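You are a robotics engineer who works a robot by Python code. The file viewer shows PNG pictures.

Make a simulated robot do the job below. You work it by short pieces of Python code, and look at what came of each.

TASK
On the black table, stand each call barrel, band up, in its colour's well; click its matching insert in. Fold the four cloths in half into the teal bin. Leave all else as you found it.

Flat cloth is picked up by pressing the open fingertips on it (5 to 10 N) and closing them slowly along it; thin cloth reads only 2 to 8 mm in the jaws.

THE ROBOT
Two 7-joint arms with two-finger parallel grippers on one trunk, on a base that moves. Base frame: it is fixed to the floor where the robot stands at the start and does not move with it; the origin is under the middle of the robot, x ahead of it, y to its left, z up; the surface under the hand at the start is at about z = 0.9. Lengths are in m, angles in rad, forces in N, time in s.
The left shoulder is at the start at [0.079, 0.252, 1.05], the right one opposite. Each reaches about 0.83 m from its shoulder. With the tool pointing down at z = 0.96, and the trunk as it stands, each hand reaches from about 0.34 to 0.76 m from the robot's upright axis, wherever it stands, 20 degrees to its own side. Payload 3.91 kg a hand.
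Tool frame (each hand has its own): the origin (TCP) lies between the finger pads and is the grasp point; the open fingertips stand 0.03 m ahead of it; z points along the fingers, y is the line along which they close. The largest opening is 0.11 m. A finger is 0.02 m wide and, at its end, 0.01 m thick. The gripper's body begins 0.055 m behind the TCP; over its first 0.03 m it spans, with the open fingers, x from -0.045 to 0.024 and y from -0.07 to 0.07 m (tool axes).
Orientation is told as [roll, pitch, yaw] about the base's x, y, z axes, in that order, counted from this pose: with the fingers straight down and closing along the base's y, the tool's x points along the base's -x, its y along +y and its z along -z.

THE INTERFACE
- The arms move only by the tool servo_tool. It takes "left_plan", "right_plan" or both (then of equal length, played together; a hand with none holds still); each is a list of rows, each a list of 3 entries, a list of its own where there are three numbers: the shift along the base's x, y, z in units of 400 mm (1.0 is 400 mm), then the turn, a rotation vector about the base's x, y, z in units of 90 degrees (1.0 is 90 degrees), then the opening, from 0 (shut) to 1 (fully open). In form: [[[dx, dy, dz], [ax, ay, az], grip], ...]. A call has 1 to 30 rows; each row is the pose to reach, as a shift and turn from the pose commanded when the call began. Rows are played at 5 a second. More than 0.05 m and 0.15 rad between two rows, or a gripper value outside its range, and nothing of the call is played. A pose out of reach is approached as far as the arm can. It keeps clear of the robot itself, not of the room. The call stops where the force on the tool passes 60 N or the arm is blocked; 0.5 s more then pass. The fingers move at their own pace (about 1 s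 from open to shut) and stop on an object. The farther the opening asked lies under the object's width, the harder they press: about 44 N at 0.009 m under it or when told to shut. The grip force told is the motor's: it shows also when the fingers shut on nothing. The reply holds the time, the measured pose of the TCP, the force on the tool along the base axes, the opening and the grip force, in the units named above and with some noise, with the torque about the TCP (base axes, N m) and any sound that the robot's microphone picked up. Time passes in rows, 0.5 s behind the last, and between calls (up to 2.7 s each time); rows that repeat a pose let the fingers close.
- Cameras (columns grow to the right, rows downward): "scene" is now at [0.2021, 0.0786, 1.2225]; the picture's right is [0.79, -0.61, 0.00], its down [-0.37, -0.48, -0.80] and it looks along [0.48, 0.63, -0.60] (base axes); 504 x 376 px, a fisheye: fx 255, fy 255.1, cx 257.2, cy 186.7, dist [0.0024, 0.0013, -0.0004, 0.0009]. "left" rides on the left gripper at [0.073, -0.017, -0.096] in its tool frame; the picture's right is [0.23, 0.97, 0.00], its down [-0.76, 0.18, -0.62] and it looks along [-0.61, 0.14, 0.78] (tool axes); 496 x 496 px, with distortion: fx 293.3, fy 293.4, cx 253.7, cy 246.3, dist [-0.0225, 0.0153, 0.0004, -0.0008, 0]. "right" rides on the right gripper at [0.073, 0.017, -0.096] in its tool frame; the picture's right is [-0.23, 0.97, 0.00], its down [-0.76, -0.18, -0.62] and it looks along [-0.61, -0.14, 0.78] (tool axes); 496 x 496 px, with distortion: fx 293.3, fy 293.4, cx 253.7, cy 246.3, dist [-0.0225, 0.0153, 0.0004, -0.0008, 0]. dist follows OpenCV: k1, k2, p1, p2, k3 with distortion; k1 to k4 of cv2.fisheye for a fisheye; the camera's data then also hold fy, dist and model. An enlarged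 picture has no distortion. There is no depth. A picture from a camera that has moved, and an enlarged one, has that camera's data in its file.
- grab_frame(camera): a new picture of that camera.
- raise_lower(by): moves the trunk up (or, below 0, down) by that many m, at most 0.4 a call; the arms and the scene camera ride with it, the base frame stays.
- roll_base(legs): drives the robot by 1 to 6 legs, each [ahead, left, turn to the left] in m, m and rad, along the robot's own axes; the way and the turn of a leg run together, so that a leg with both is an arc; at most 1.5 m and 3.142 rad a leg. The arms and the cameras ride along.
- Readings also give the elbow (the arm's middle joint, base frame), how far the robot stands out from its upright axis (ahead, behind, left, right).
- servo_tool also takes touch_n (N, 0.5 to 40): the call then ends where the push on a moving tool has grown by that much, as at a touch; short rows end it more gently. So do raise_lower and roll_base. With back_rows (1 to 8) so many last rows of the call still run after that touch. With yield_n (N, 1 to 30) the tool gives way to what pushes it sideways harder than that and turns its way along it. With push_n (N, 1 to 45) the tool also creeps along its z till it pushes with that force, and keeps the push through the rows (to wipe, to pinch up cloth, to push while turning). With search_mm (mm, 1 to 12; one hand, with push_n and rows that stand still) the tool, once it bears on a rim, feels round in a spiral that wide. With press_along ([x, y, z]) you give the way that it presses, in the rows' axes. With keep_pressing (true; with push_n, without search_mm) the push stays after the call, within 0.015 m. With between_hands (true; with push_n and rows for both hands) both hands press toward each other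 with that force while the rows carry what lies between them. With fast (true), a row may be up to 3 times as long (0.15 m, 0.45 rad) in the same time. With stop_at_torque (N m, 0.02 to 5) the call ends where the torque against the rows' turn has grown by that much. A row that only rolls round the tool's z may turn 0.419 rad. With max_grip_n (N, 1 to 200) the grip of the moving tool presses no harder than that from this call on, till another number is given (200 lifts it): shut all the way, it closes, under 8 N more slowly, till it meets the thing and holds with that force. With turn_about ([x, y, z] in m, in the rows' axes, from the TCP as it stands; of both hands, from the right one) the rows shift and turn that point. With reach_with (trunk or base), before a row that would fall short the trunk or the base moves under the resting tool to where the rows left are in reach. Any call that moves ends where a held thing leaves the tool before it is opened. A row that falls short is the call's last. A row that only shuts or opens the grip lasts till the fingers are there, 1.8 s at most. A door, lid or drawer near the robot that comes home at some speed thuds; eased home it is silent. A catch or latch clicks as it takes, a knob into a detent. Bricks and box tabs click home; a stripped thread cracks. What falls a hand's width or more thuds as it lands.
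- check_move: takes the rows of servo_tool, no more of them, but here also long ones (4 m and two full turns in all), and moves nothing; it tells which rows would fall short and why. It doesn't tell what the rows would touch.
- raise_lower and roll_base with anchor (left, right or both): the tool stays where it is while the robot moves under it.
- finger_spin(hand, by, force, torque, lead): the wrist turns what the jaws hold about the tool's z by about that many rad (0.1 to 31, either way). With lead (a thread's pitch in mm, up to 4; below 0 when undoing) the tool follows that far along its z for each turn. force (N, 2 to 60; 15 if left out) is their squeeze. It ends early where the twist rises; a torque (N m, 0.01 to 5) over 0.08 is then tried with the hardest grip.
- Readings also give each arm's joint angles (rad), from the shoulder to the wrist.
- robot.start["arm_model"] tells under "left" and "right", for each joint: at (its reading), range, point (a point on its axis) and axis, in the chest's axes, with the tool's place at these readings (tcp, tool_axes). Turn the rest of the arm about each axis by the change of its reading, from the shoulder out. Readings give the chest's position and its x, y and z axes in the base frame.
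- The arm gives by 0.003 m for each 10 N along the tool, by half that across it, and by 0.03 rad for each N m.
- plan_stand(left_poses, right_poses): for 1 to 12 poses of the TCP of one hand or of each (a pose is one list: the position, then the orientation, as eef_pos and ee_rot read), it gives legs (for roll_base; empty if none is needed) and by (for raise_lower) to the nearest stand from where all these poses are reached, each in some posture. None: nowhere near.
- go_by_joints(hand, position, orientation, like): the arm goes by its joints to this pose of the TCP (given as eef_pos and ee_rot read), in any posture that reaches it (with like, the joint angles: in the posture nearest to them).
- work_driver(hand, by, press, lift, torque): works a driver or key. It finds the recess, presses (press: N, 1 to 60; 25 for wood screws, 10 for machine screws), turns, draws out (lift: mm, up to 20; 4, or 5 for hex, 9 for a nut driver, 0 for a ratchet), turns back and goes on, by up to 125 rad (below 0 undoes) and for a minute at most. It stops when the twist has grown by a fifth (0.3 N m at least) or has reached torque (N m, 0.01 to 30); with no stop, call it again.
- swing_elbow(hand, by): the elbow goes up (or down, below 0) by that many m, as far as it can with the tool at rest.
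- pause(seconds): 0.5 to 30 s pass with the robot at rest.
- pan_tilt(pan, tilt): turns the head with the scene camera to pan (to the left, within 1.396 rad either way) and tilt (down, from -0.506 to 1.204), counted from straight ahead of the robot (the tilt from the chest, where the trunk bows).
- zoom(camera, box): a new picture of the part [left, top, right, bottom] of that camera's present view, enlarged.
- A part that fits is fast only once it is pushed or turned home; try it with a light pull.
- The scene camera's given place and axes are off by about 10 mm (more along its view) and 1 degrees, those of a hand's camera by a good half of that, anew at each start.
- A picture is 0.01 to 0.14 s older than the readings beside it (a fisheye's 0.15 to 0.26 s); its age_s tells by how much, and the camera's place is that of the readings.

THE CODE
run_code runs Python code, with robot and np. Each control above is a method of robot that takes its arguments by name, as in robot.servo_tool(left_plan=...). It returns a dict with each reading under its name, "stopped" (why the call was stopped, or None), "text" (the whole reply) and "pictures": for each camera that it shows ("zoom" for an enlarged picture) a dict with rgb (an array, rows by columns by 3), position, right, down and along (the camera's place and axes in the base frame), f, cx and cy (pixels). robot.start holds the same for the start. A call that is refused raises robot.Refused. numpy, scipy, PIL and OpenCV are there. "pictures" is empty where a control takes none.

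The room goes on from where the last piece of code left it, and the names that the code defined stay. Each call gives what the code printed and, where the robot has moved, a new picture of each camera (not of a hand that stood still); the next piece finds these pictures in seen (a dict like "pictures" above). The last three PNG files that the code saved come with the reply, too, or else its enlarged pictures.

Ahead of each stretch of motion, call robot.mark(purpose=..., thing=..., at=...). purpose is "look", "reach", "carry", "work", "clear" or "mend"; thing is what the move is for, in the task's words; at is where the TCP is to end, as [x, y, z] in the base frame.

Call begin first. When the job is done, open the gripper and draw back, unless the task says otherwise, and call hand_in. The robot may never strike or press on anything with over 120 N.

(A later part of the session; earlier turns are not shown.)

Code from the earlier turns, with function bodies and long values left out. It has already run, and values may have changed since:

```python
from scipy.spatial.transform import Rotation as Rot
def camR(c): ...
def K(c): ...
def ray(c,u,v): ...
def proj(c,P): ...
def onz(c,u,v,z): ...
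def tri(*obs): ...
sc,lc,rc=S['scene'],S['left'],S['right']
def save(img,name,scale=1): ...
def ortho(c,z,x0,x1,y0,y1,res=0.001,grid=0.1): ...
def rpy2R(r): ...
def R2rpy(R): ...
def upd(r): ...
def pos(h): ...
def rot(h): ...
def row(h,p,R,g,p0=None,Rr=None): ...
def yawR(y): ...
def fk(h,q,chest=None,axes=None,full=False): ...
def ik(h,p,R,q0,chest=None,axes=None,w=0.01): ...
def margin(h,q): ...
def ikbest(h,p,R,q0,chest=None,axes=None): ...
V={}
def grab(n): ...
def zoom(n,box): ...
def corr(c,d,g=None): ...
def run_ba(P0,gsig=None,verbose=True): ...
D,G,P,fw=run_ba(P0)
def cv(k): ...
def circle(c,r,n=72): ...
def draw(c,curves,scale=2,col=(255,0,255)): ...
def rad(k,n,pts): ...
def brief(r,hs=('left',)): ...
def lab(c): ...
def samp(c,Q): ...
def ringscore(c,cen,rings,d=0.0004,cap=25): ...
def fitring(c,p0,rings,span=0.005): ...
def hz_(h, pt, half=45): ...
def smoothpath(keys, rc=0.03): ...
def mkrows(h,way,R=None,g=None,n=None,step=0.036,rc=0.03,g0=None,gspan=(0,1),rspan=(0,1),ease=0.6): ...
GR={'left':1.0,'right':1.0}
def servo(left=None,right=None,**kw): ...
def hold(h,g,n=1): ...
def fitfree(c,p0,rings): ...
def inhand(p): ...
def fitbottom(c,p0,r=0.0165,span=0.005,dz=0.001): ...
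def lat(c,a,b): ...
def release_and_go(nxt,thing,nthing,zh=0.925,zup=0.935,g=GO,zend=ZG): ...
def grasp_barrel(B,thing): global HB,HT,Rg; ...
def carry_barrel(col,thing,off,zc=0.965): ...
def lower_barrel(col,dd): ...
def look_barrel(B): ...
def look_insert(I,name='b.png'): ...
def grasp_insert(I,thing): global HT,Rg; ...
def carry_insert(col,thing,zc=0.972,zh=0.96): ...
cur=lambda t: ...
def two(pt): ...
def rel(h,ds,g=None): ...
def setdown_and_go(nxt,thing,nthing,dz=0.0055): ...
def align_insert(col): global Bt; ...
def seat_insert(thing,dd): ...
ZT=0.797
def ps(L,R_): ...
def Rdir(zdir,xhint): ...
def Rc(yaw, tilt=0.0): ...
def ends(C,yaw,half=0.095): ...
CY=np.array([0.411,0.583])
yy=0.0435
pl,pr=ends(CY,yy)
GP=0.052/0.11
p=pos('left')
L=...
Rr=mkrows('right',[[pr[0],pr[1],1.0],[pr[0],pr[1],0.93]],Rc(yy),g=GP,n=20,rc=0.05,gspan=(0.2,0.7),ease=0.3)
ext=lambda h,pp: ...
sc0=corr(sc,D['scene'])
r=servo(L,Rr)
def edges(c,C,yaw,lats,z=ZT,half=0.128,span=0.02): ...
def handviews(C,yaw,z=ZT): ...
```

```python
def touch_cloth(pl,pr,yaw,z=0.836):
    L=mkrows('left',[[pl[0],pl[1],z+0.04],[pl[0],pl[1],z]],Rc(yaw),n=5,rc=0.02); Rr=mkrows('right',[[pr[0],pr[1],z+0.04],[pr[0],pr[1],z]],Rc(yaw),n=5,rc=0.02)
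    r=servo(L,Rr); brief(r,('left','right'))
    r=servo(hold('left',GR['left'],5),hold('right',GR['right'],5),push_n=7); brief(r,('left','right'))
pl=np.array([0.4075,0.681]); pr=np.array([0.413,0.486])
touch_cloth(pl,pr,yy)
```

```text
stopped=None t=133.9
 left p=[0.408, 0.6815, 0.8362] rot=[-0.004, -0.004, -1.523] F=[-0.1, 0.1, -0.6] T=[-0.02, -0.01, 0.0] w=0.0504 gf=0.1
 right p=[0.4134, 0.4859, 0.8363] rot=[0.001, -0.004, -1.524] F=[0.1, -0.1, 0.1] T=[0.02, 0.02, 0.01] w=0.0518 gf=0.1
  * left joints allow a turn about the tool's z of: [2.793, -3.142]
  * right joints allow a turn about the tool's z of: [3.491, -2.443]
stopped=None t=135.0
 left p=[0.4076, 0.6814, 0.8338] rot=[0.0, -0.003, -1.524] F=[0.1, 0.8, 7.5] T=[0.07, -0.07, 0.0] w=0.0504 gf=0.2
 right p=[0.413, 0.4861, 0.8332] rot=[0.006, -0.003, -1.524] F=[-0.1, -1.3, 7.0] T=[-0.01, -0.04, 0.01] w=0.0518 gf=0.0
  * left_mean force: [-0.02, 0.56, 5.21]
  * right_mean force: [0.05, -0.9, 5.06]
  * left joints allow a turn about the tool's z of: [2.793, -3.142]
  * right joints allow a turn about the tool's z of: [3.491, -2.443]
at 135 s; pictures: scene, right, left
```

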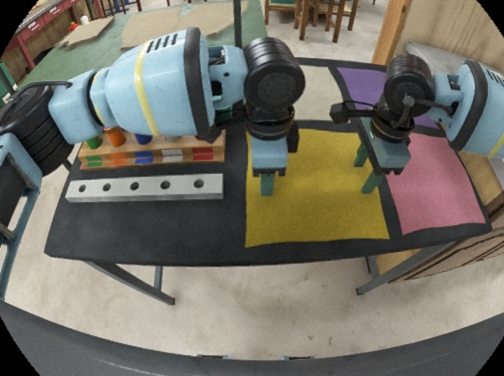

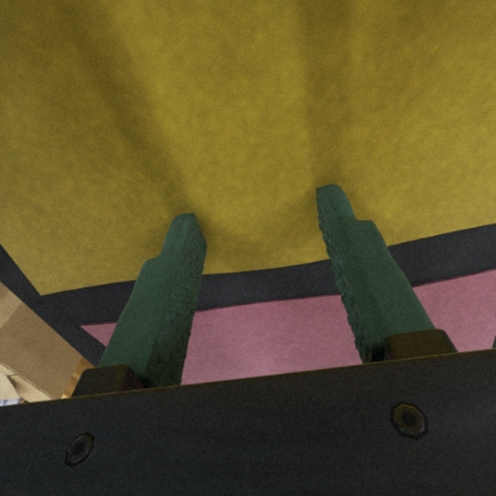

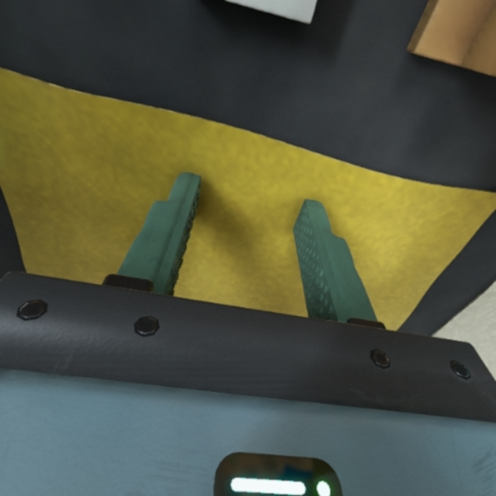

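```python
def pinch(n=9,F=7):
    gl,gr=GR['left'],GR['right']
    L=[[[0,0,0],[0,0,0],float(max(0,gl*(1-i/n)))] for i in range(1,n+3)]; Rr=[[[0,0,0],[0,0,0],float(max(0,gr*(1-i/n)))] for i in range(1,n+3)]
    r=servo(L,Rr,push_n=F); brief(r,('left','right')); return r
r=pinch()
s=hz_('scene',np.r_[CY,0.82],90); save(s['rgb'],'a.png',2)
```

```text
stopped=None t=143.8
 left p=[0.4079, 0.6813, 0.8338] rot=[0.002, -0.005, -1.526] F=[-0.1, 0.6, 8.4] T=[0.12, -0.03, 0.0] w=0.0024 gf=20.1
 right p=[0.4135, 0.4869, 0.8332] rot=[0.003, 0.002, -1.526] F=[0.1, 0.7, 5.1] T=[0.0, -0.01, 0.07] w=0.0021 gf=44.4
  * left_mean force: [0.01, 0.14, 7.03]
  * right_mean force: [0.39, 0.44, 6.99]
  * left joints allow a turn about the tool's z of: [2.793, -3.142]
  * right joints allow a turn about the tool's z of: [3.491, -2.443]
at 144 s; pictures: scene, right, left, a.png
```

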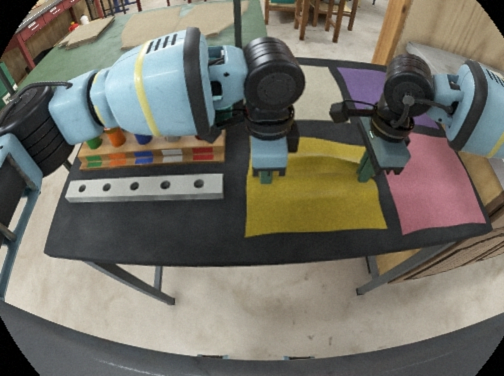

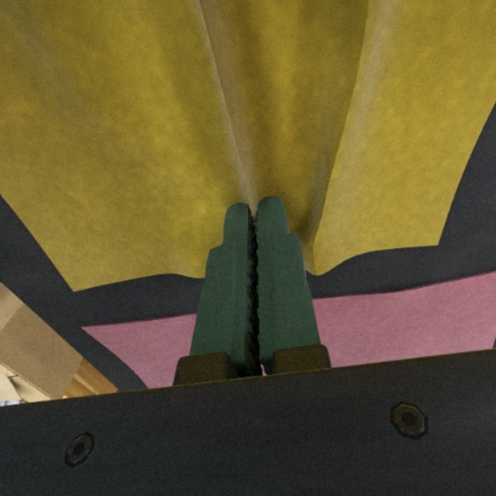

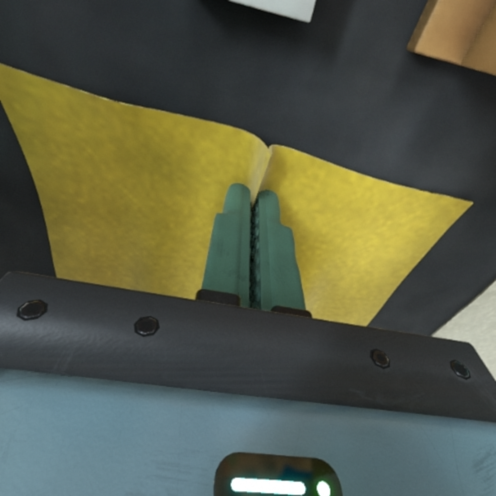

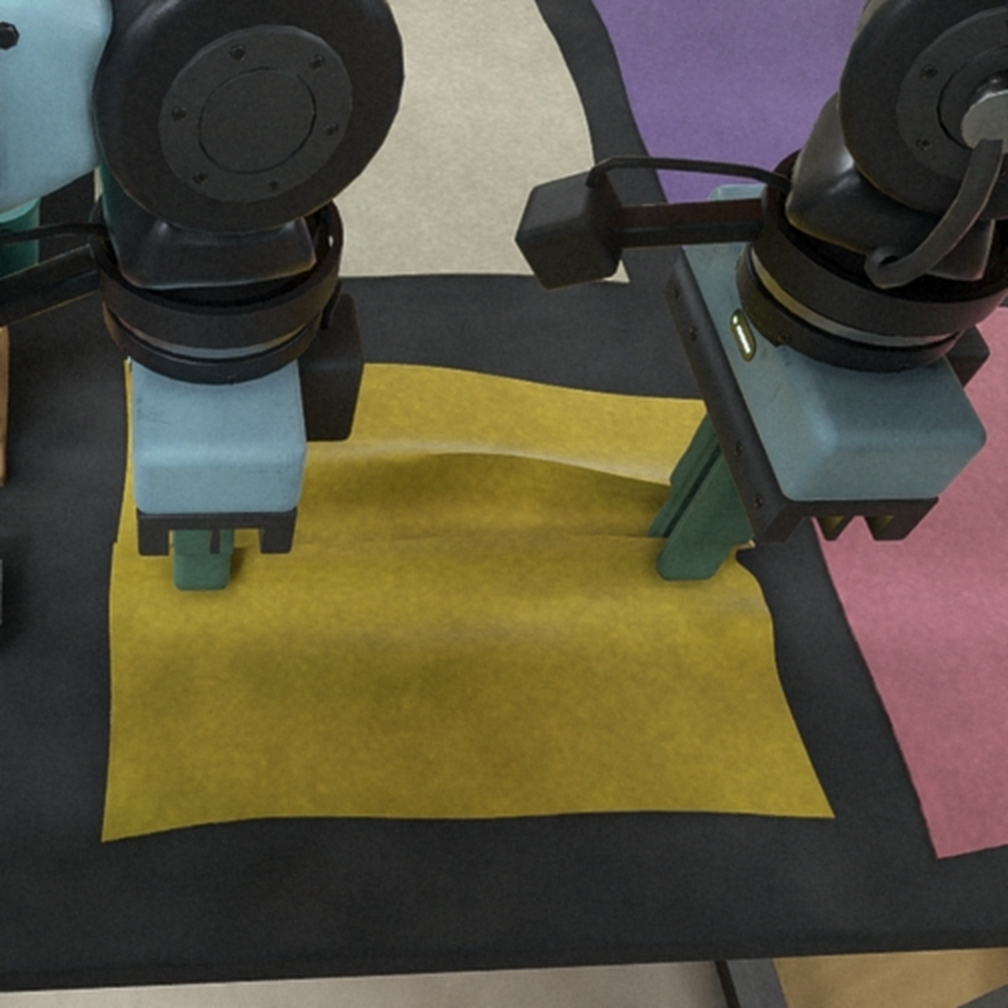

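```python
cl=hz_('left',pos('left')-[0,0,0.03],70); cr=hz_('right',pos('right')-[0,0,0.03],70)
save(np.hstack([cl['rgb'],cr['rgb']]),'b.png',1.6)
ZC=0.80
cl,cr=corr(grab('left'),D['left']),corr(grab('right'),D['right'])
save(np.hstack([ortho(c,ZC,CY[0]-0.18,CY[0]+0.18,CY[1]-0.18,CY[1]+0.18,res=0.0006,grid=0.05) for c in (cl,s,cr)]),'a.png')
```

```text
at 144 s; pictures: b.png, a.png
```

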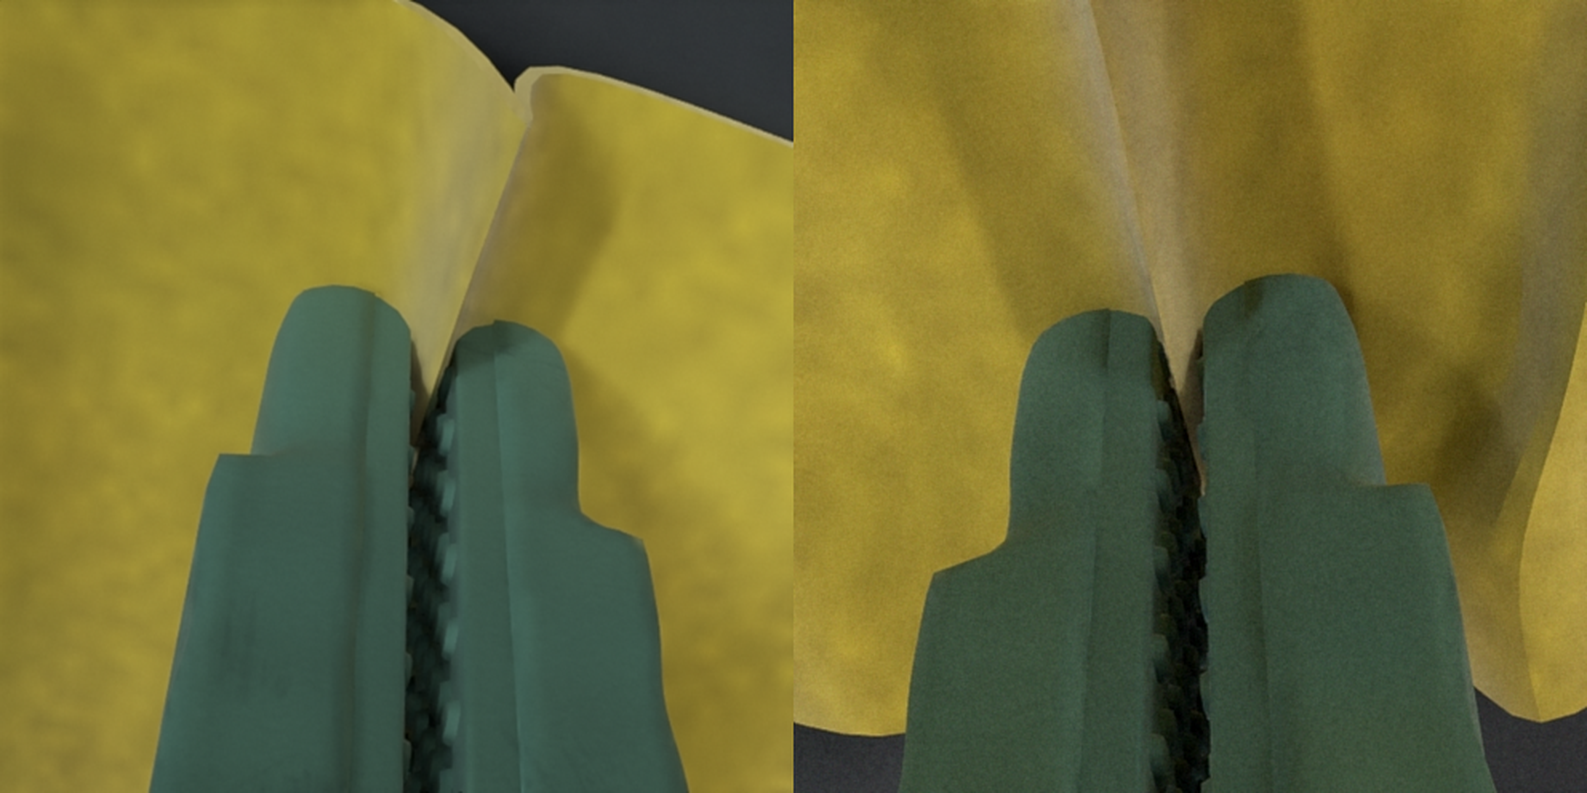

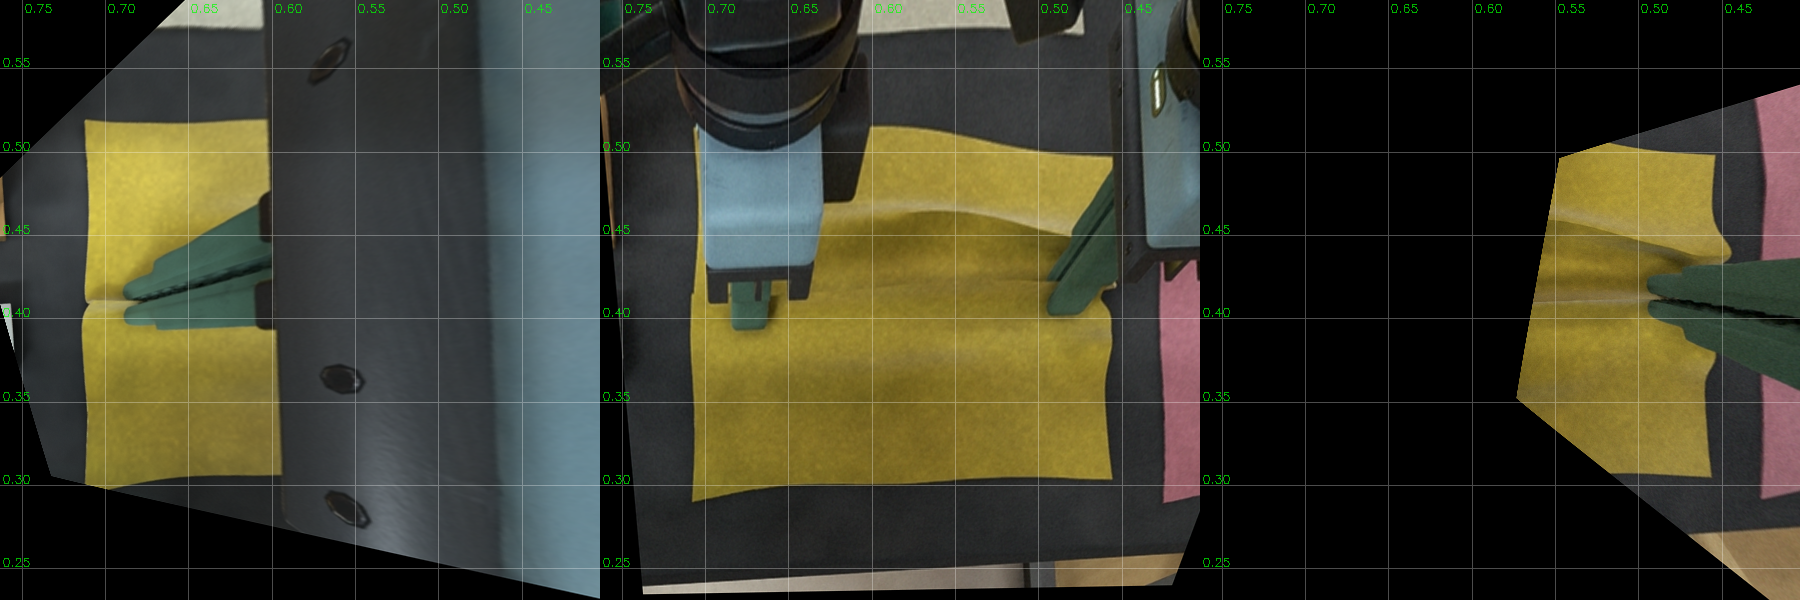

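```python
def both(ds,**kw): return servo(rel('left',ds),rel('right',ds),**kw)
robot.mark(purpose='work',thing='yellow cloth',at=[float(pl[0]),float(pl[1]),1.0])
t=np.arange(1,11)/10; u=0.4*t+0.6*(3*t*t-2*t**3)
r=both([(0,0,0.175*x) for x in u]); brief(r,('left','right'))
s=hz_('scene',np.r_[CY,0.92],110); save(s['rgb'],'a.png',2)
```

```text
stopped=None t=146.3
 left p=[0.407, 0.6806, 1.0045] rot=[-0.002, -0.007, -1.527] F=[-0.3, -2.4, -0.6] T=[-0.1, -0.04, 0.0] w=0.0024 gf=19.3
 right p=[0.4127, 0.4862, 1.0048] rot=[0.0, 0.005, -1.527] F=[0.1, 2.2, -0.2] T=[0.11, 0.05, 0.02] w=0.0021 gf=44.0
  * left joints allow a turn about the tool's z of: [2.793, -3.491]
  * right joints allow a turn about the tool's z of: [3.665, -2.443]
at 146 s; pictures: scene, right, left, a.png
```

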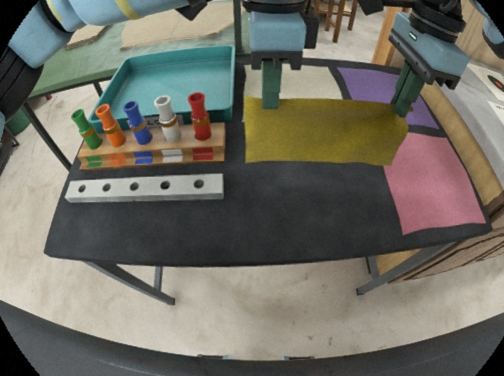

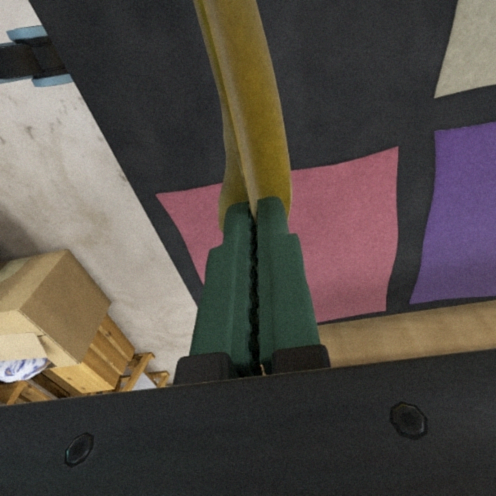

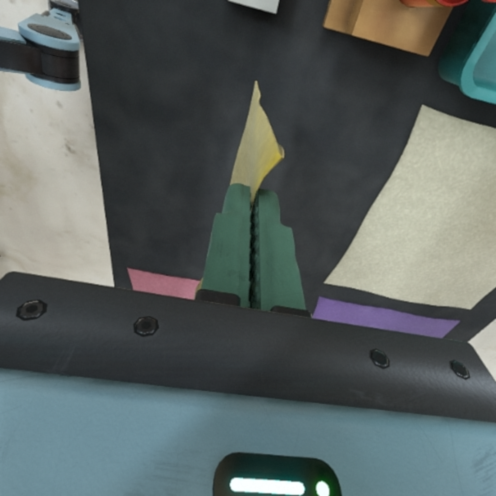

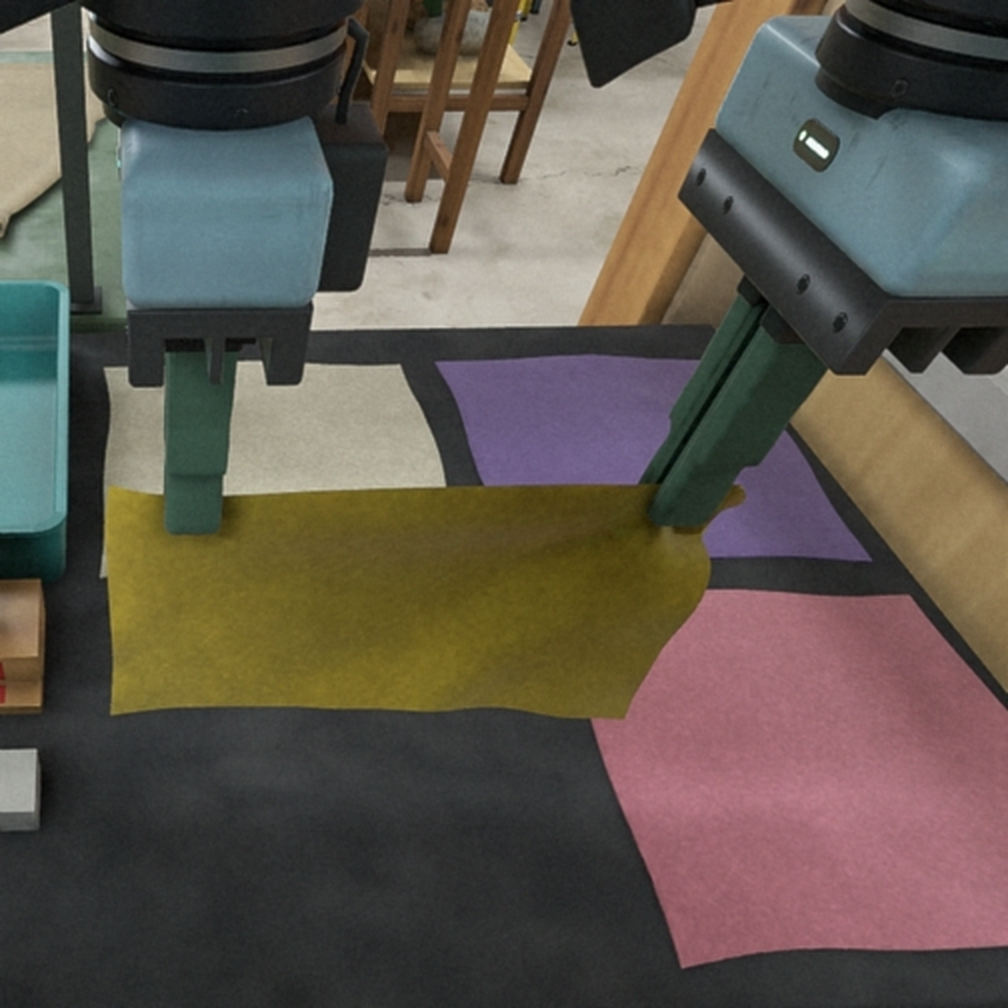

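```python
def onplane(c,u,v,p0,n):
    o,d=ray(c,u,v); n=np.array(n,float); return o+d*((np.array(p0)-o)@n)/(d@n)
for uv in [(112,714),(370,708),(626,717),(106,487),(400,487),(746,492)]:
    print(uv,onplane(s,uv[0]/2,uv[1]/2,[0.409,0.583,0.9],[1,0.03,0]))
zr=corr(zoom('right',[130,0,380,250]),D['right']); zl=corr(zoom('left',[170,60,340,230]),D['left'])
save(np.hstack([zl['rgb'],zr['rgb']]),'b.png',1.6)
def tip2tcp(tip,R): return np.array(tip)-R[:,2]*0.03
off=np.array([0.201,0.15,0])
def keyrows(keys,yaw,half=0.096,off=np.zeros(3)):
    L=[];Rr=[]
    for (x,y,z,tl) in keys:
        a,b=ends([x,y],yaw,half); R=Rc(yaw,tl)
        L.append(row('left',tip2tcp([a[0],a[1],z],R)-off,R,0)); Rr.append(row('right',tip2tcp([b[0],b[1],z],R)-off,R,0))
    return L,Rr
for tl in (0.35,0.5,0.6):
    L,Rr=keyrows([(0.71,0.735,0.995,0),(0.78,0.93,0.995,tl),(0.835,0.93,0.93,tl),(0.78,0.93,0.86,tl),(0.72,0.93,0.818,tl)],0.04,off=off)
    print(tl,robot.check_move(left_plan=L,right_plan=Rr)['text'])
L,Rr=keyrows([(0.71,0.735,0.995,0),(0.62,0.93,0.995,0),(0.57,0.93,0.93,0),(0.63,0.93,0.86,-0.15),(0.685,0.93,0.818,-0.3)],0.04,off=off)
print(robot.check_move(left_plan=L,right_plan=Rr)['text'])
```

```text
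(112, 714) [0.4052 0.7089 0.8452]
(370, 708) [0.4093 0.5744 0.8489]
(626, 717) [0.4134 0.435  0.8401]
(106, 487) [0.4053 0.7076 0.9836]
(400, 487) [0.4086 0.5948 0.9835]
(746, 492) [0.4127 0.4587 0.981 ]
0.35 every row is in reach
0.5 every row is in reach
0.6 every row is in reach
every row is in reach
at 148 s; pictures: scene, b.png
```

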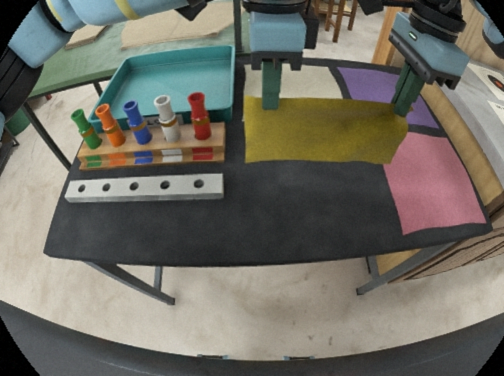

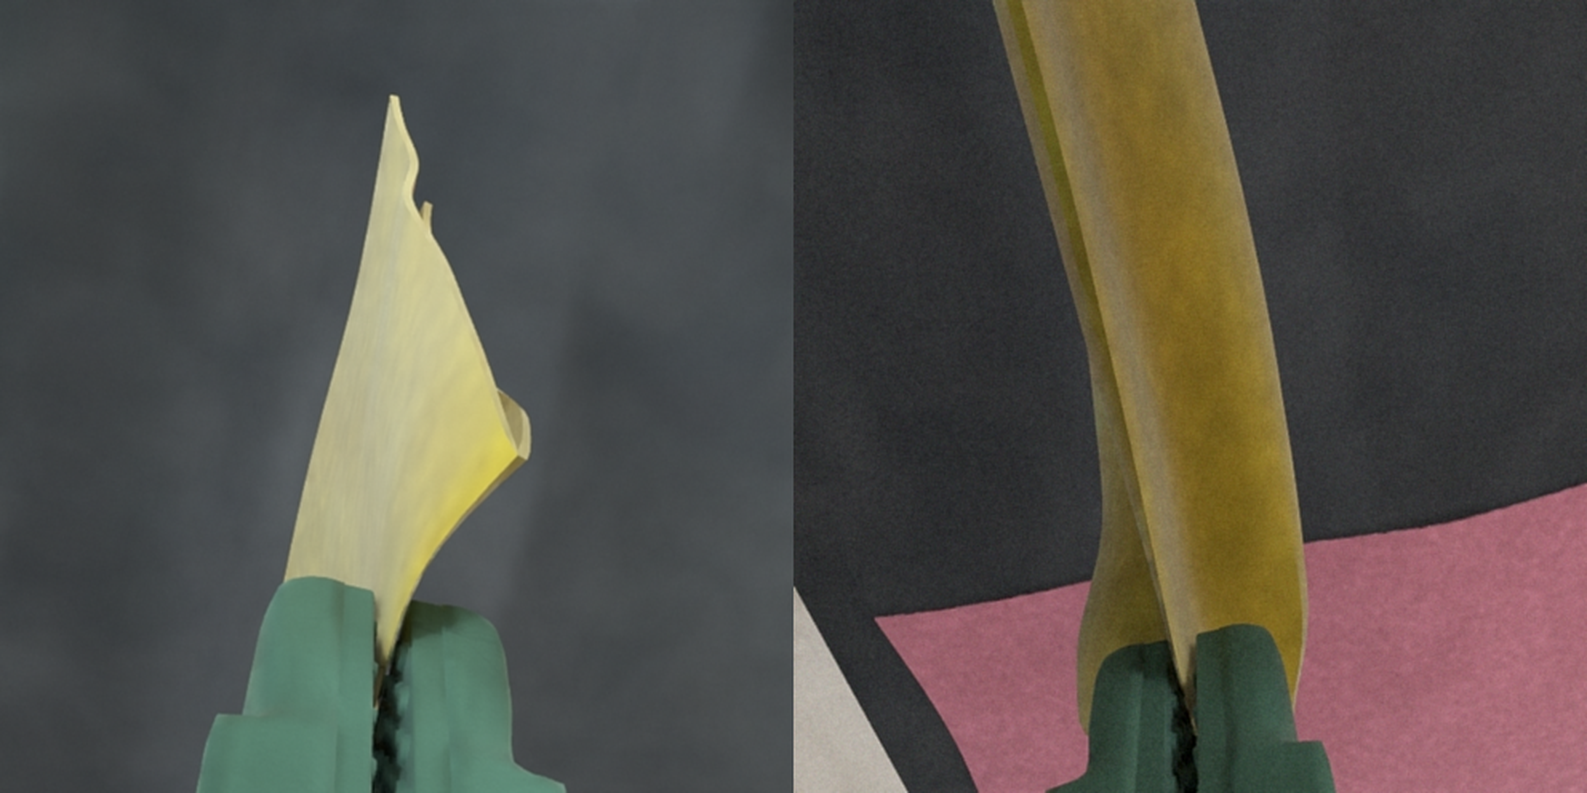

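```python
robot.mark(purpose='carry',thing='yellow cloth',at=[0.73,1.026,0.845])
t=np.arange(1,6)/5; u=0.3*t+0.7*(3*t*t-2*t**3)
r=servo(rel('left',[(0.09*x,-0.0015*x,0.03*x) for x in u]),rel('right',[(0.09*x,0.0015*x,0.03*x) for x in u])); brief(r,('left','right'))
r=upd(robot.roll_base(legs=[[0.2,0.15,0]])); brief(r,('left','right')); print(r['robot x, y, heading'],r['stands out'])
s=corr(grab('scene'),D['scene']); V['s6']=s; save(s['rgb'],'a.png',2.5)
cl=corr(grab('left'),D['left']); V['l6']=cl
save(np.hstack([ortho(c,0.802,0.42,0.98,0.68,1.2,res=0.0008,grid=0.05) for c in (s,cl)]),'b.png')
```

```text
stopped=None t=149.0
 left p=[0.4976, 0.6804, 1.0349] rot=[-0.004, -0.007, -1.527] F=[-0.1, 0.2, -0.6] T=[-0.05, -0.04, -0.01] w=0.0024 gf=20.5
 right p=[0.5027, 0.4875, 1.0354] rot=[-0.002, 0.002, -1.527] F=[0.0, 0.1, 0.1] T=[0.02, 0.02, 0.03] w=0.0021 gf=44.0
  * left joints allow a turn about the tool's z of: [2.443, -3.491]
  * right joints allow a turn about the tool's z of: [3.84, -2.094]
stopped=stopped in leg 1: the robot was blocked (the scanner: something stands in the base's way); the commanded pose is now the measured one t=155.4
 left p=[0.6786, 0.8157, 1.035] rot=[0.002, -0.002, -1.527] F=[-0.6, -0.1, -0.4] T=[-0.01, -0.08, 0.0] w=0.0024 gf=20.5
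 right p=[0.6843, 0.6233, 1.035] rot=[0.0, 0.002, -1.529] F=[0.2, 0.1, 0.1] T=[0.01, 0.04, 0.02] w=0.0021 gf=44.0
  * stops so far: 1
  * stopped in leg 1: the robot was blocked (the scanner: something stands in the base's way); the commanded pose is now the measured one
[0.093, 0.8205, 0.003] [0.65, 0.31, 0.31, 0.46]
at 155 s; pictures: scene, right, left, a.png, b.png
```

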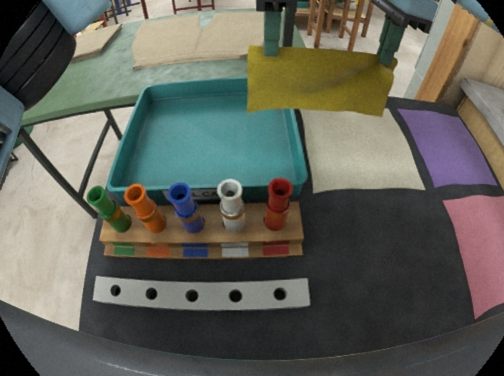

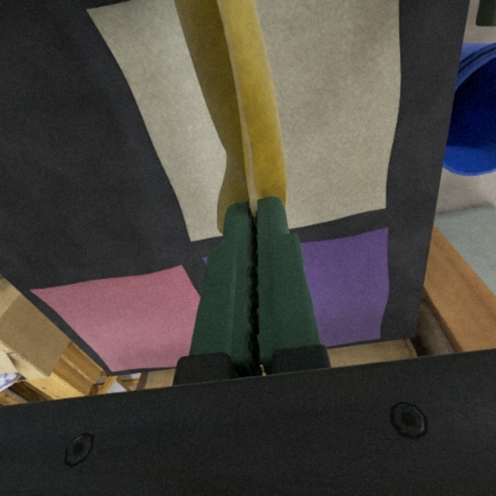

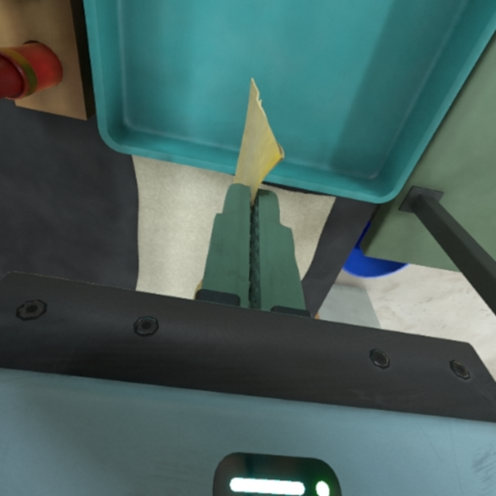

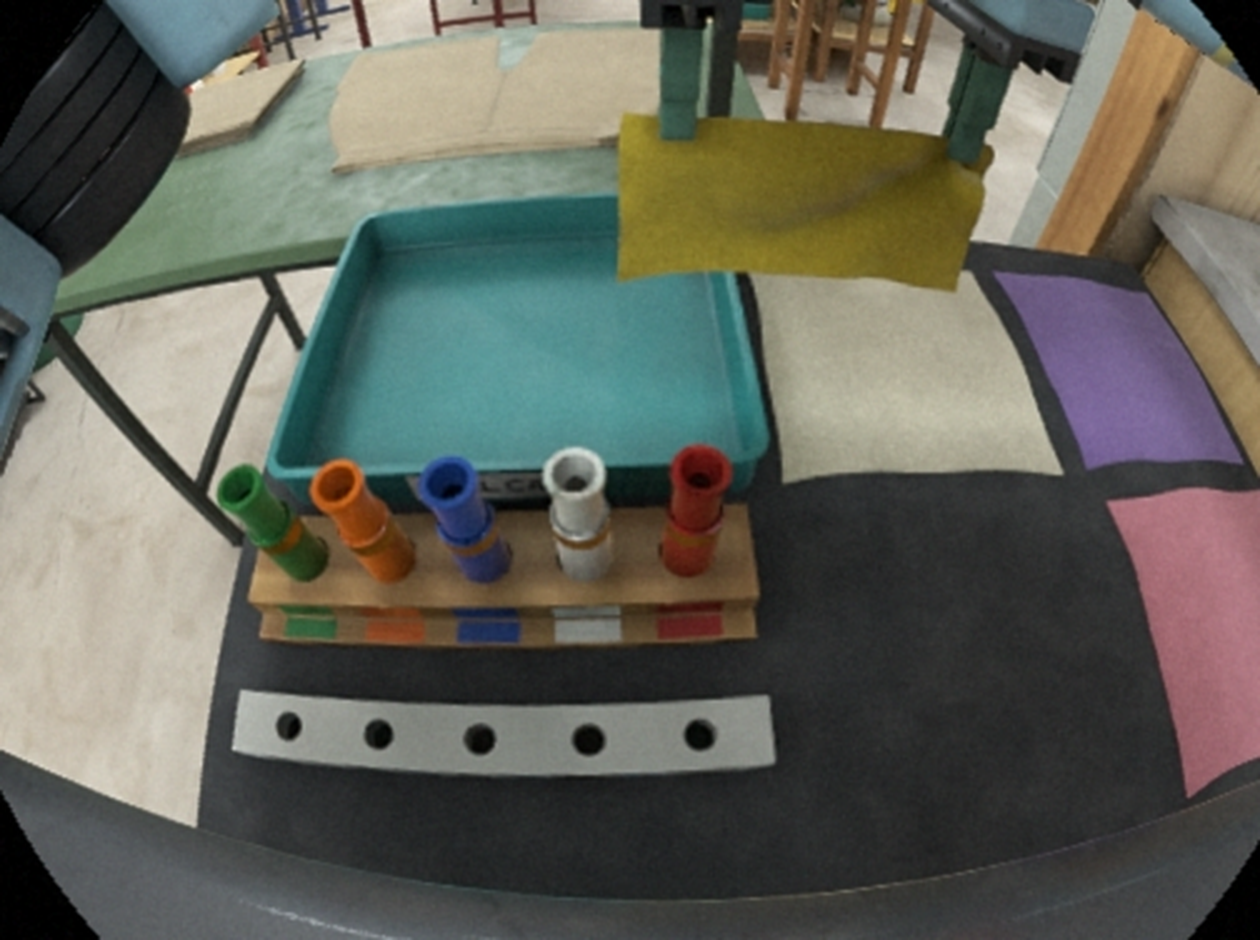

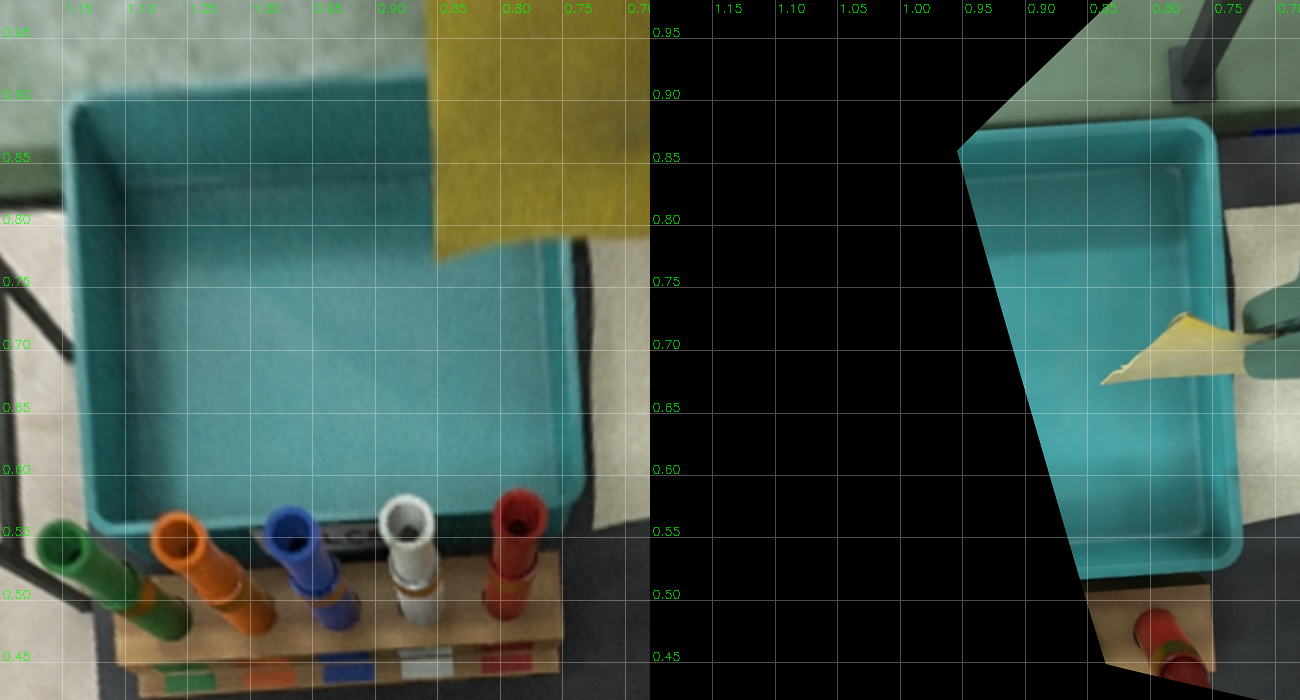

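```python
def tips():
    a=pos('left')+rot('left')[:,2]*0.03; b=pos('right')+rot('right')[:,2]*0.03; return a,b
def state2():
    a,b=tips(); d=a-b; z=(rot('left')[:,2]+rot('right')[:,2])/2
    yaw=np.arctan2(-d[0],d[1]); tl=np.arcsin(z[0]*np.cos(yaw)+z[1]*np.sin(yaw))
    return (a+b)/2,yaw,tl,np.linalg.norm(d[:2])/2
def pair_rows(keys,yaw,n,rc=0.03,ease=0.5,g=0.0,half=None):
    # keys: (x,y,z,tilt) of the point midway between the fingertips; the hands keep their distance
    m0,y0,t0,h0=state2(); a0,b0=tips(); half=h0 if half is None else half
    K_=[m0]+[np.array(k[:3],float) for k in keys]; T=[t0]+[k[3] for k in keys]
    pts,par=smoothpath(K_,rc); s_=np.r_[0,np.cumsum(np.linalg.norm(np.diff(pts,axis=0),axis=1))]
    dz=(a0[2]-b0[2])/2; L=[];Rr=[]
    R0l,R0r=rot('left'),rot('right')
    el=Rot.from_matrix(R0l@Rc(y0,t0).T).as_rotvec(); er=Rot.from_matrix(R0r@Rc(y0,t0).T).as_rotvec()
    for i in range(1,n+1):
        t=i/n; u=(1-ease)*t+ease*(3*t*t-2*t**3); ss=u*s_[-1]
        m=np.array([np.interp(ss,s_,pts[:,j]) for j in range(3)]); tl=np.interp(np.interp(ss,s_,par),np.arange(len(T)),T)
        yw=y0+(yaw-y0)*u; a,b=ends(m,yw,h0+(half-h0)*u); R=Rc(yw,tl)
        Rl=Rot.from_rotvec(el*(1-u)).as_matrix()@R; Rr_=Rot.from_rotvec(er*(1-u)).as_matrix()@R
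        L.append(row('left',tip2tcp([a[0],a[1],m[2]+dz*(1-u)],Rl),Rl,g)); Rr.append(row('right',tip2tcp([b[0],b[1],m[2]-dz*(1-u)],Rr_),Rr_,g))
    return L,Rr
print(state2())
YB=0.045; yb=0.931
L,Rr=pair_rows([(0.79,yb,1.0,0.3),(0.82,yb,0.945,0.4)],YB,12,rc=0.03)
print(robot.check_move(left_plan=L,right_plan=Rr)['text'])
L2,R2=keyrows([(0.82,yb,0.945,0.4),(0.77,yb,0.88,0.5),(0.70,yb,0.818,0.55)],YB)
c=robot.check_move(left_plan=L+L2,right_plan=Rr+R2)['text']; print(c)
assert 'every row' in c
r=servo(L,Rr); brief(r,('left','right')); print(state2())
def binviews(z=0.803):
    s=corr(grab('scene'),D['scene']); zs=hz_('scene',[0.72,0.93,0.84],105)
    cl=corr(grab('left'),D['left']); cr=corr(grab('right'),D['right'])
    save(zs['rgb'],'a.png',2); return zs,cl,cr
zs,cl,cr=binviews()
```

```text
(array([0.6815, 0.7195, 1.005 ]), np.float64(0.029297020662157953), np.float64(0.0010018941750288494), np.float64(0.09618264310669455))
every row is in reach
every row is in reach
stopped=None t=158.7
 left p=[0.8037, 1.0263, 0.9722] rot=[0.4, 0.004, -1.529] F=[-0.7, 0.0, -0.1] T=[-0.05, -0.04, 0.0] w=0.0024 gf=20.4
 right p=[0.8129, 0.8347, 0.9721] rot=[0.398, 0.002, -1.527] F=[-0.4, 0.1, 0.3] T=[-0.01, 0.04, 0.01] w=0.0021 gf=44.6
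  * left joints allow a turn about the tool's z of: [2.094, -3.84]
  * right joints allow a turn about the tool's z of: [3.84, -2.094]
  * stops so far: 1
(array([0.8199, 0.9311, 0.9445]), np.float64(0.047689952858050305), np.float64(0.3990102026306643), np.float64(0.09592618839898868))
at 159 s; pictures: scene, right, left, a.png
```

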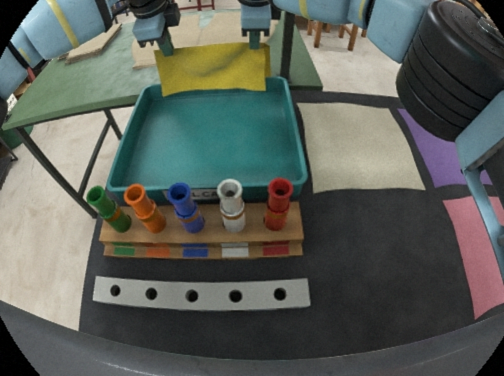

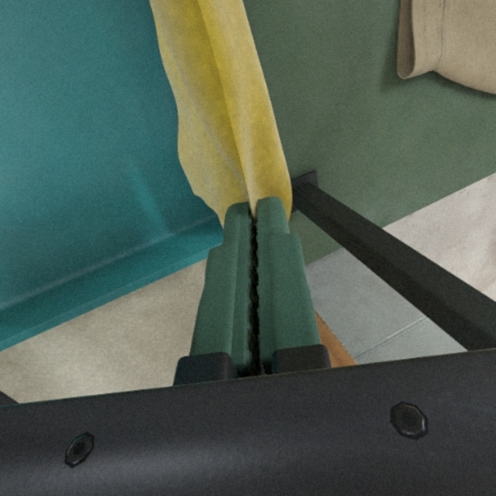

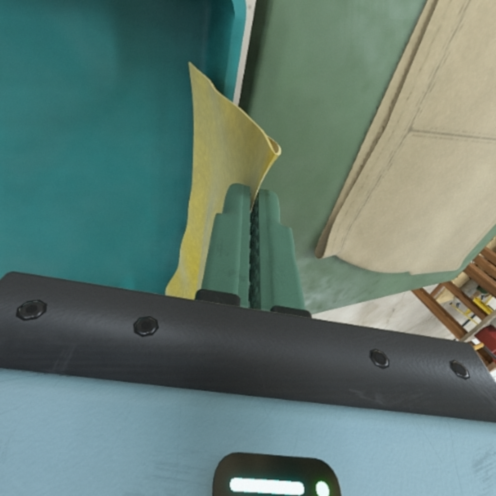

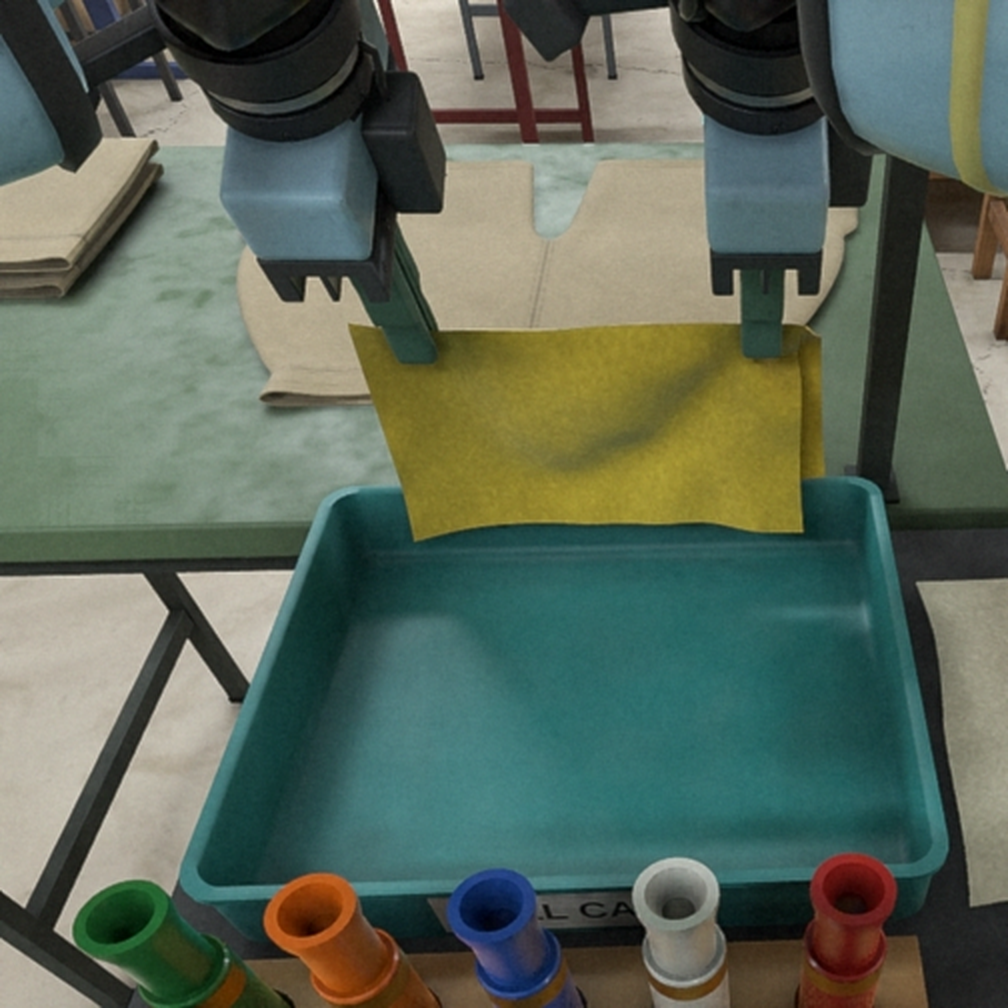

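```python
zl=corr(zoom('left',[140,20,340,220]),D['left']); zr=corr(zoom('right',[120,0,360,240]),D['right'])
save(np.hstack([zl['rgb'],zr['rgb']]),'b.png',1.8)
z2=hz_('scene',[0.83,0.82,0.87],42); save(z2['rgb'],'a.png',1.5)
print(tri((zs,413/2,541/2),(cl,189,62)))
for uv in [(803,532),(826,476)]: print([onplane(zs,uv[0]/2,uv[1]/2,[x,0.8,0.9],[1,0,0]) for x in (0.82,0.86)])
print('rim',tri((V['l6'],390,198),(zs,878/2,482/2)),tri((V['l6'],103,145),(zs,935/2,872/2)))
```

```text
(array([0.81  , 1.0626, 0.8238]), [0.0032, 0.0032])
[array([0.82  , 0.8089, 0.8305]), array([0.86  , 0.8075, 0.8025])]
[array([0.82  , 0.7965, 0.8694]), array([0.86  , 0.7941, 0.8445])]
rim (array([0.861 , 0.7652, 0.8364]), [0.0067, 0.0067]) (array([0.5467, 0.7501, 0.8458]), [0.0, 0.0])
at 160 s; pictures: b.png, a.png
```

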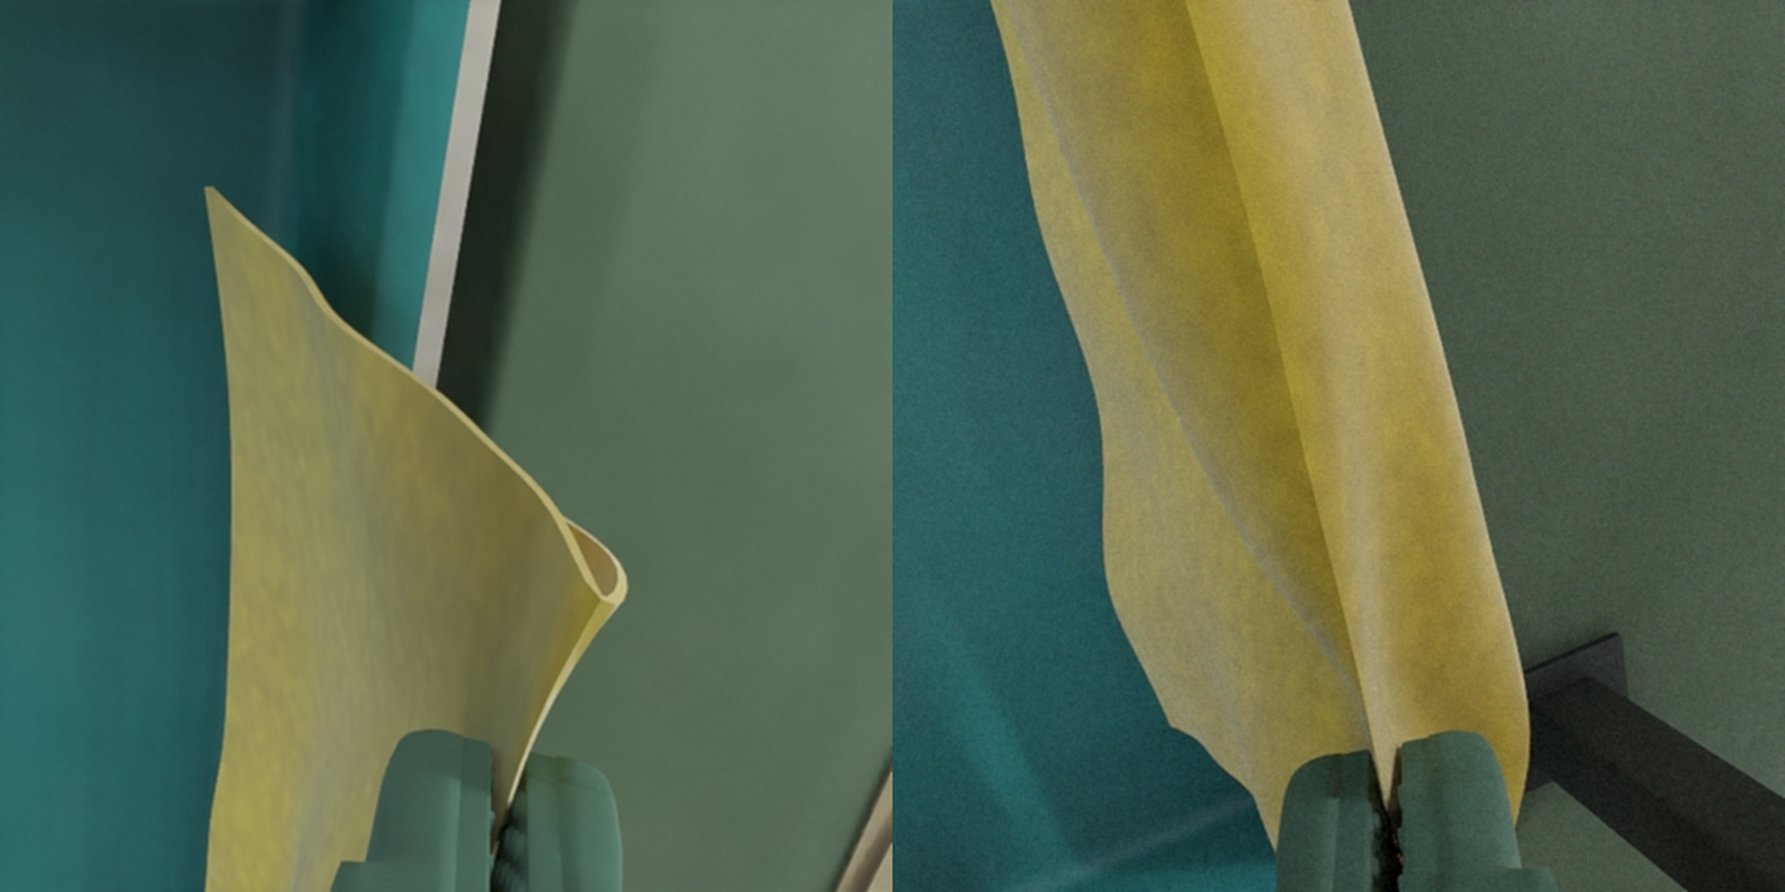

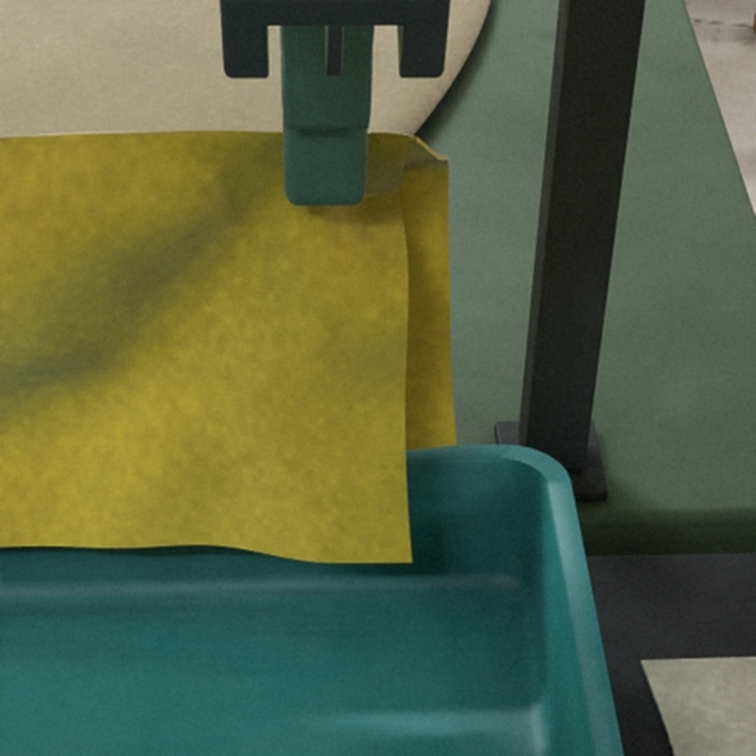

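```python
robot.mark(purpose='carry',thing='yellow cloth',at=[0.655,1.026,0.85])
L,Rr=pair_rows([(0.80,yb,0.935,0.38),(0.74,yb,0.885,0.36),(0.668,yb,0.822,0.35)],YB,14,rc=0.04,ease=0.4)
c=robot.check_move(left_plan=L,right_plan=Rr)['text']; print(c); assert 'every row' in c
r=servo(L,Rr); brief(r,('left','right')); print(state2())
zs,cl,cr=binviews()
```

```text
every row is in reach
stopped=None t=162.8
 left p=[0.6532, 1.0267, 0.85] rot=[0.351, -0.005, -1.526] F=[-0.1, 0.2, -0.2] T=[-0.04, 0.0, -0.01] w=0.0024 gf=20.5
 right p=[0.662, 0.8348, 0.8508] rot=[0.355, 0.0, -1.525] F=[0.1, 0.0, 0.4] T=[0.01, 0.07, 0.02] w=0.0021 gf=43.7
  * left joints allow a turn about the tool's z of: [2.618, -3.491]
  * right joints allow a turn about the tool's z of: [3.84, -2.793]
  * stops so far: 1
(array([0.668 , 0.9311, 0.8223]), np.float64(0.0464125101458379), np.float64(0.35299494528655107), np.float64(0.09597526664964375))
at 163 s; pictures: scene, right, left, a.png
```

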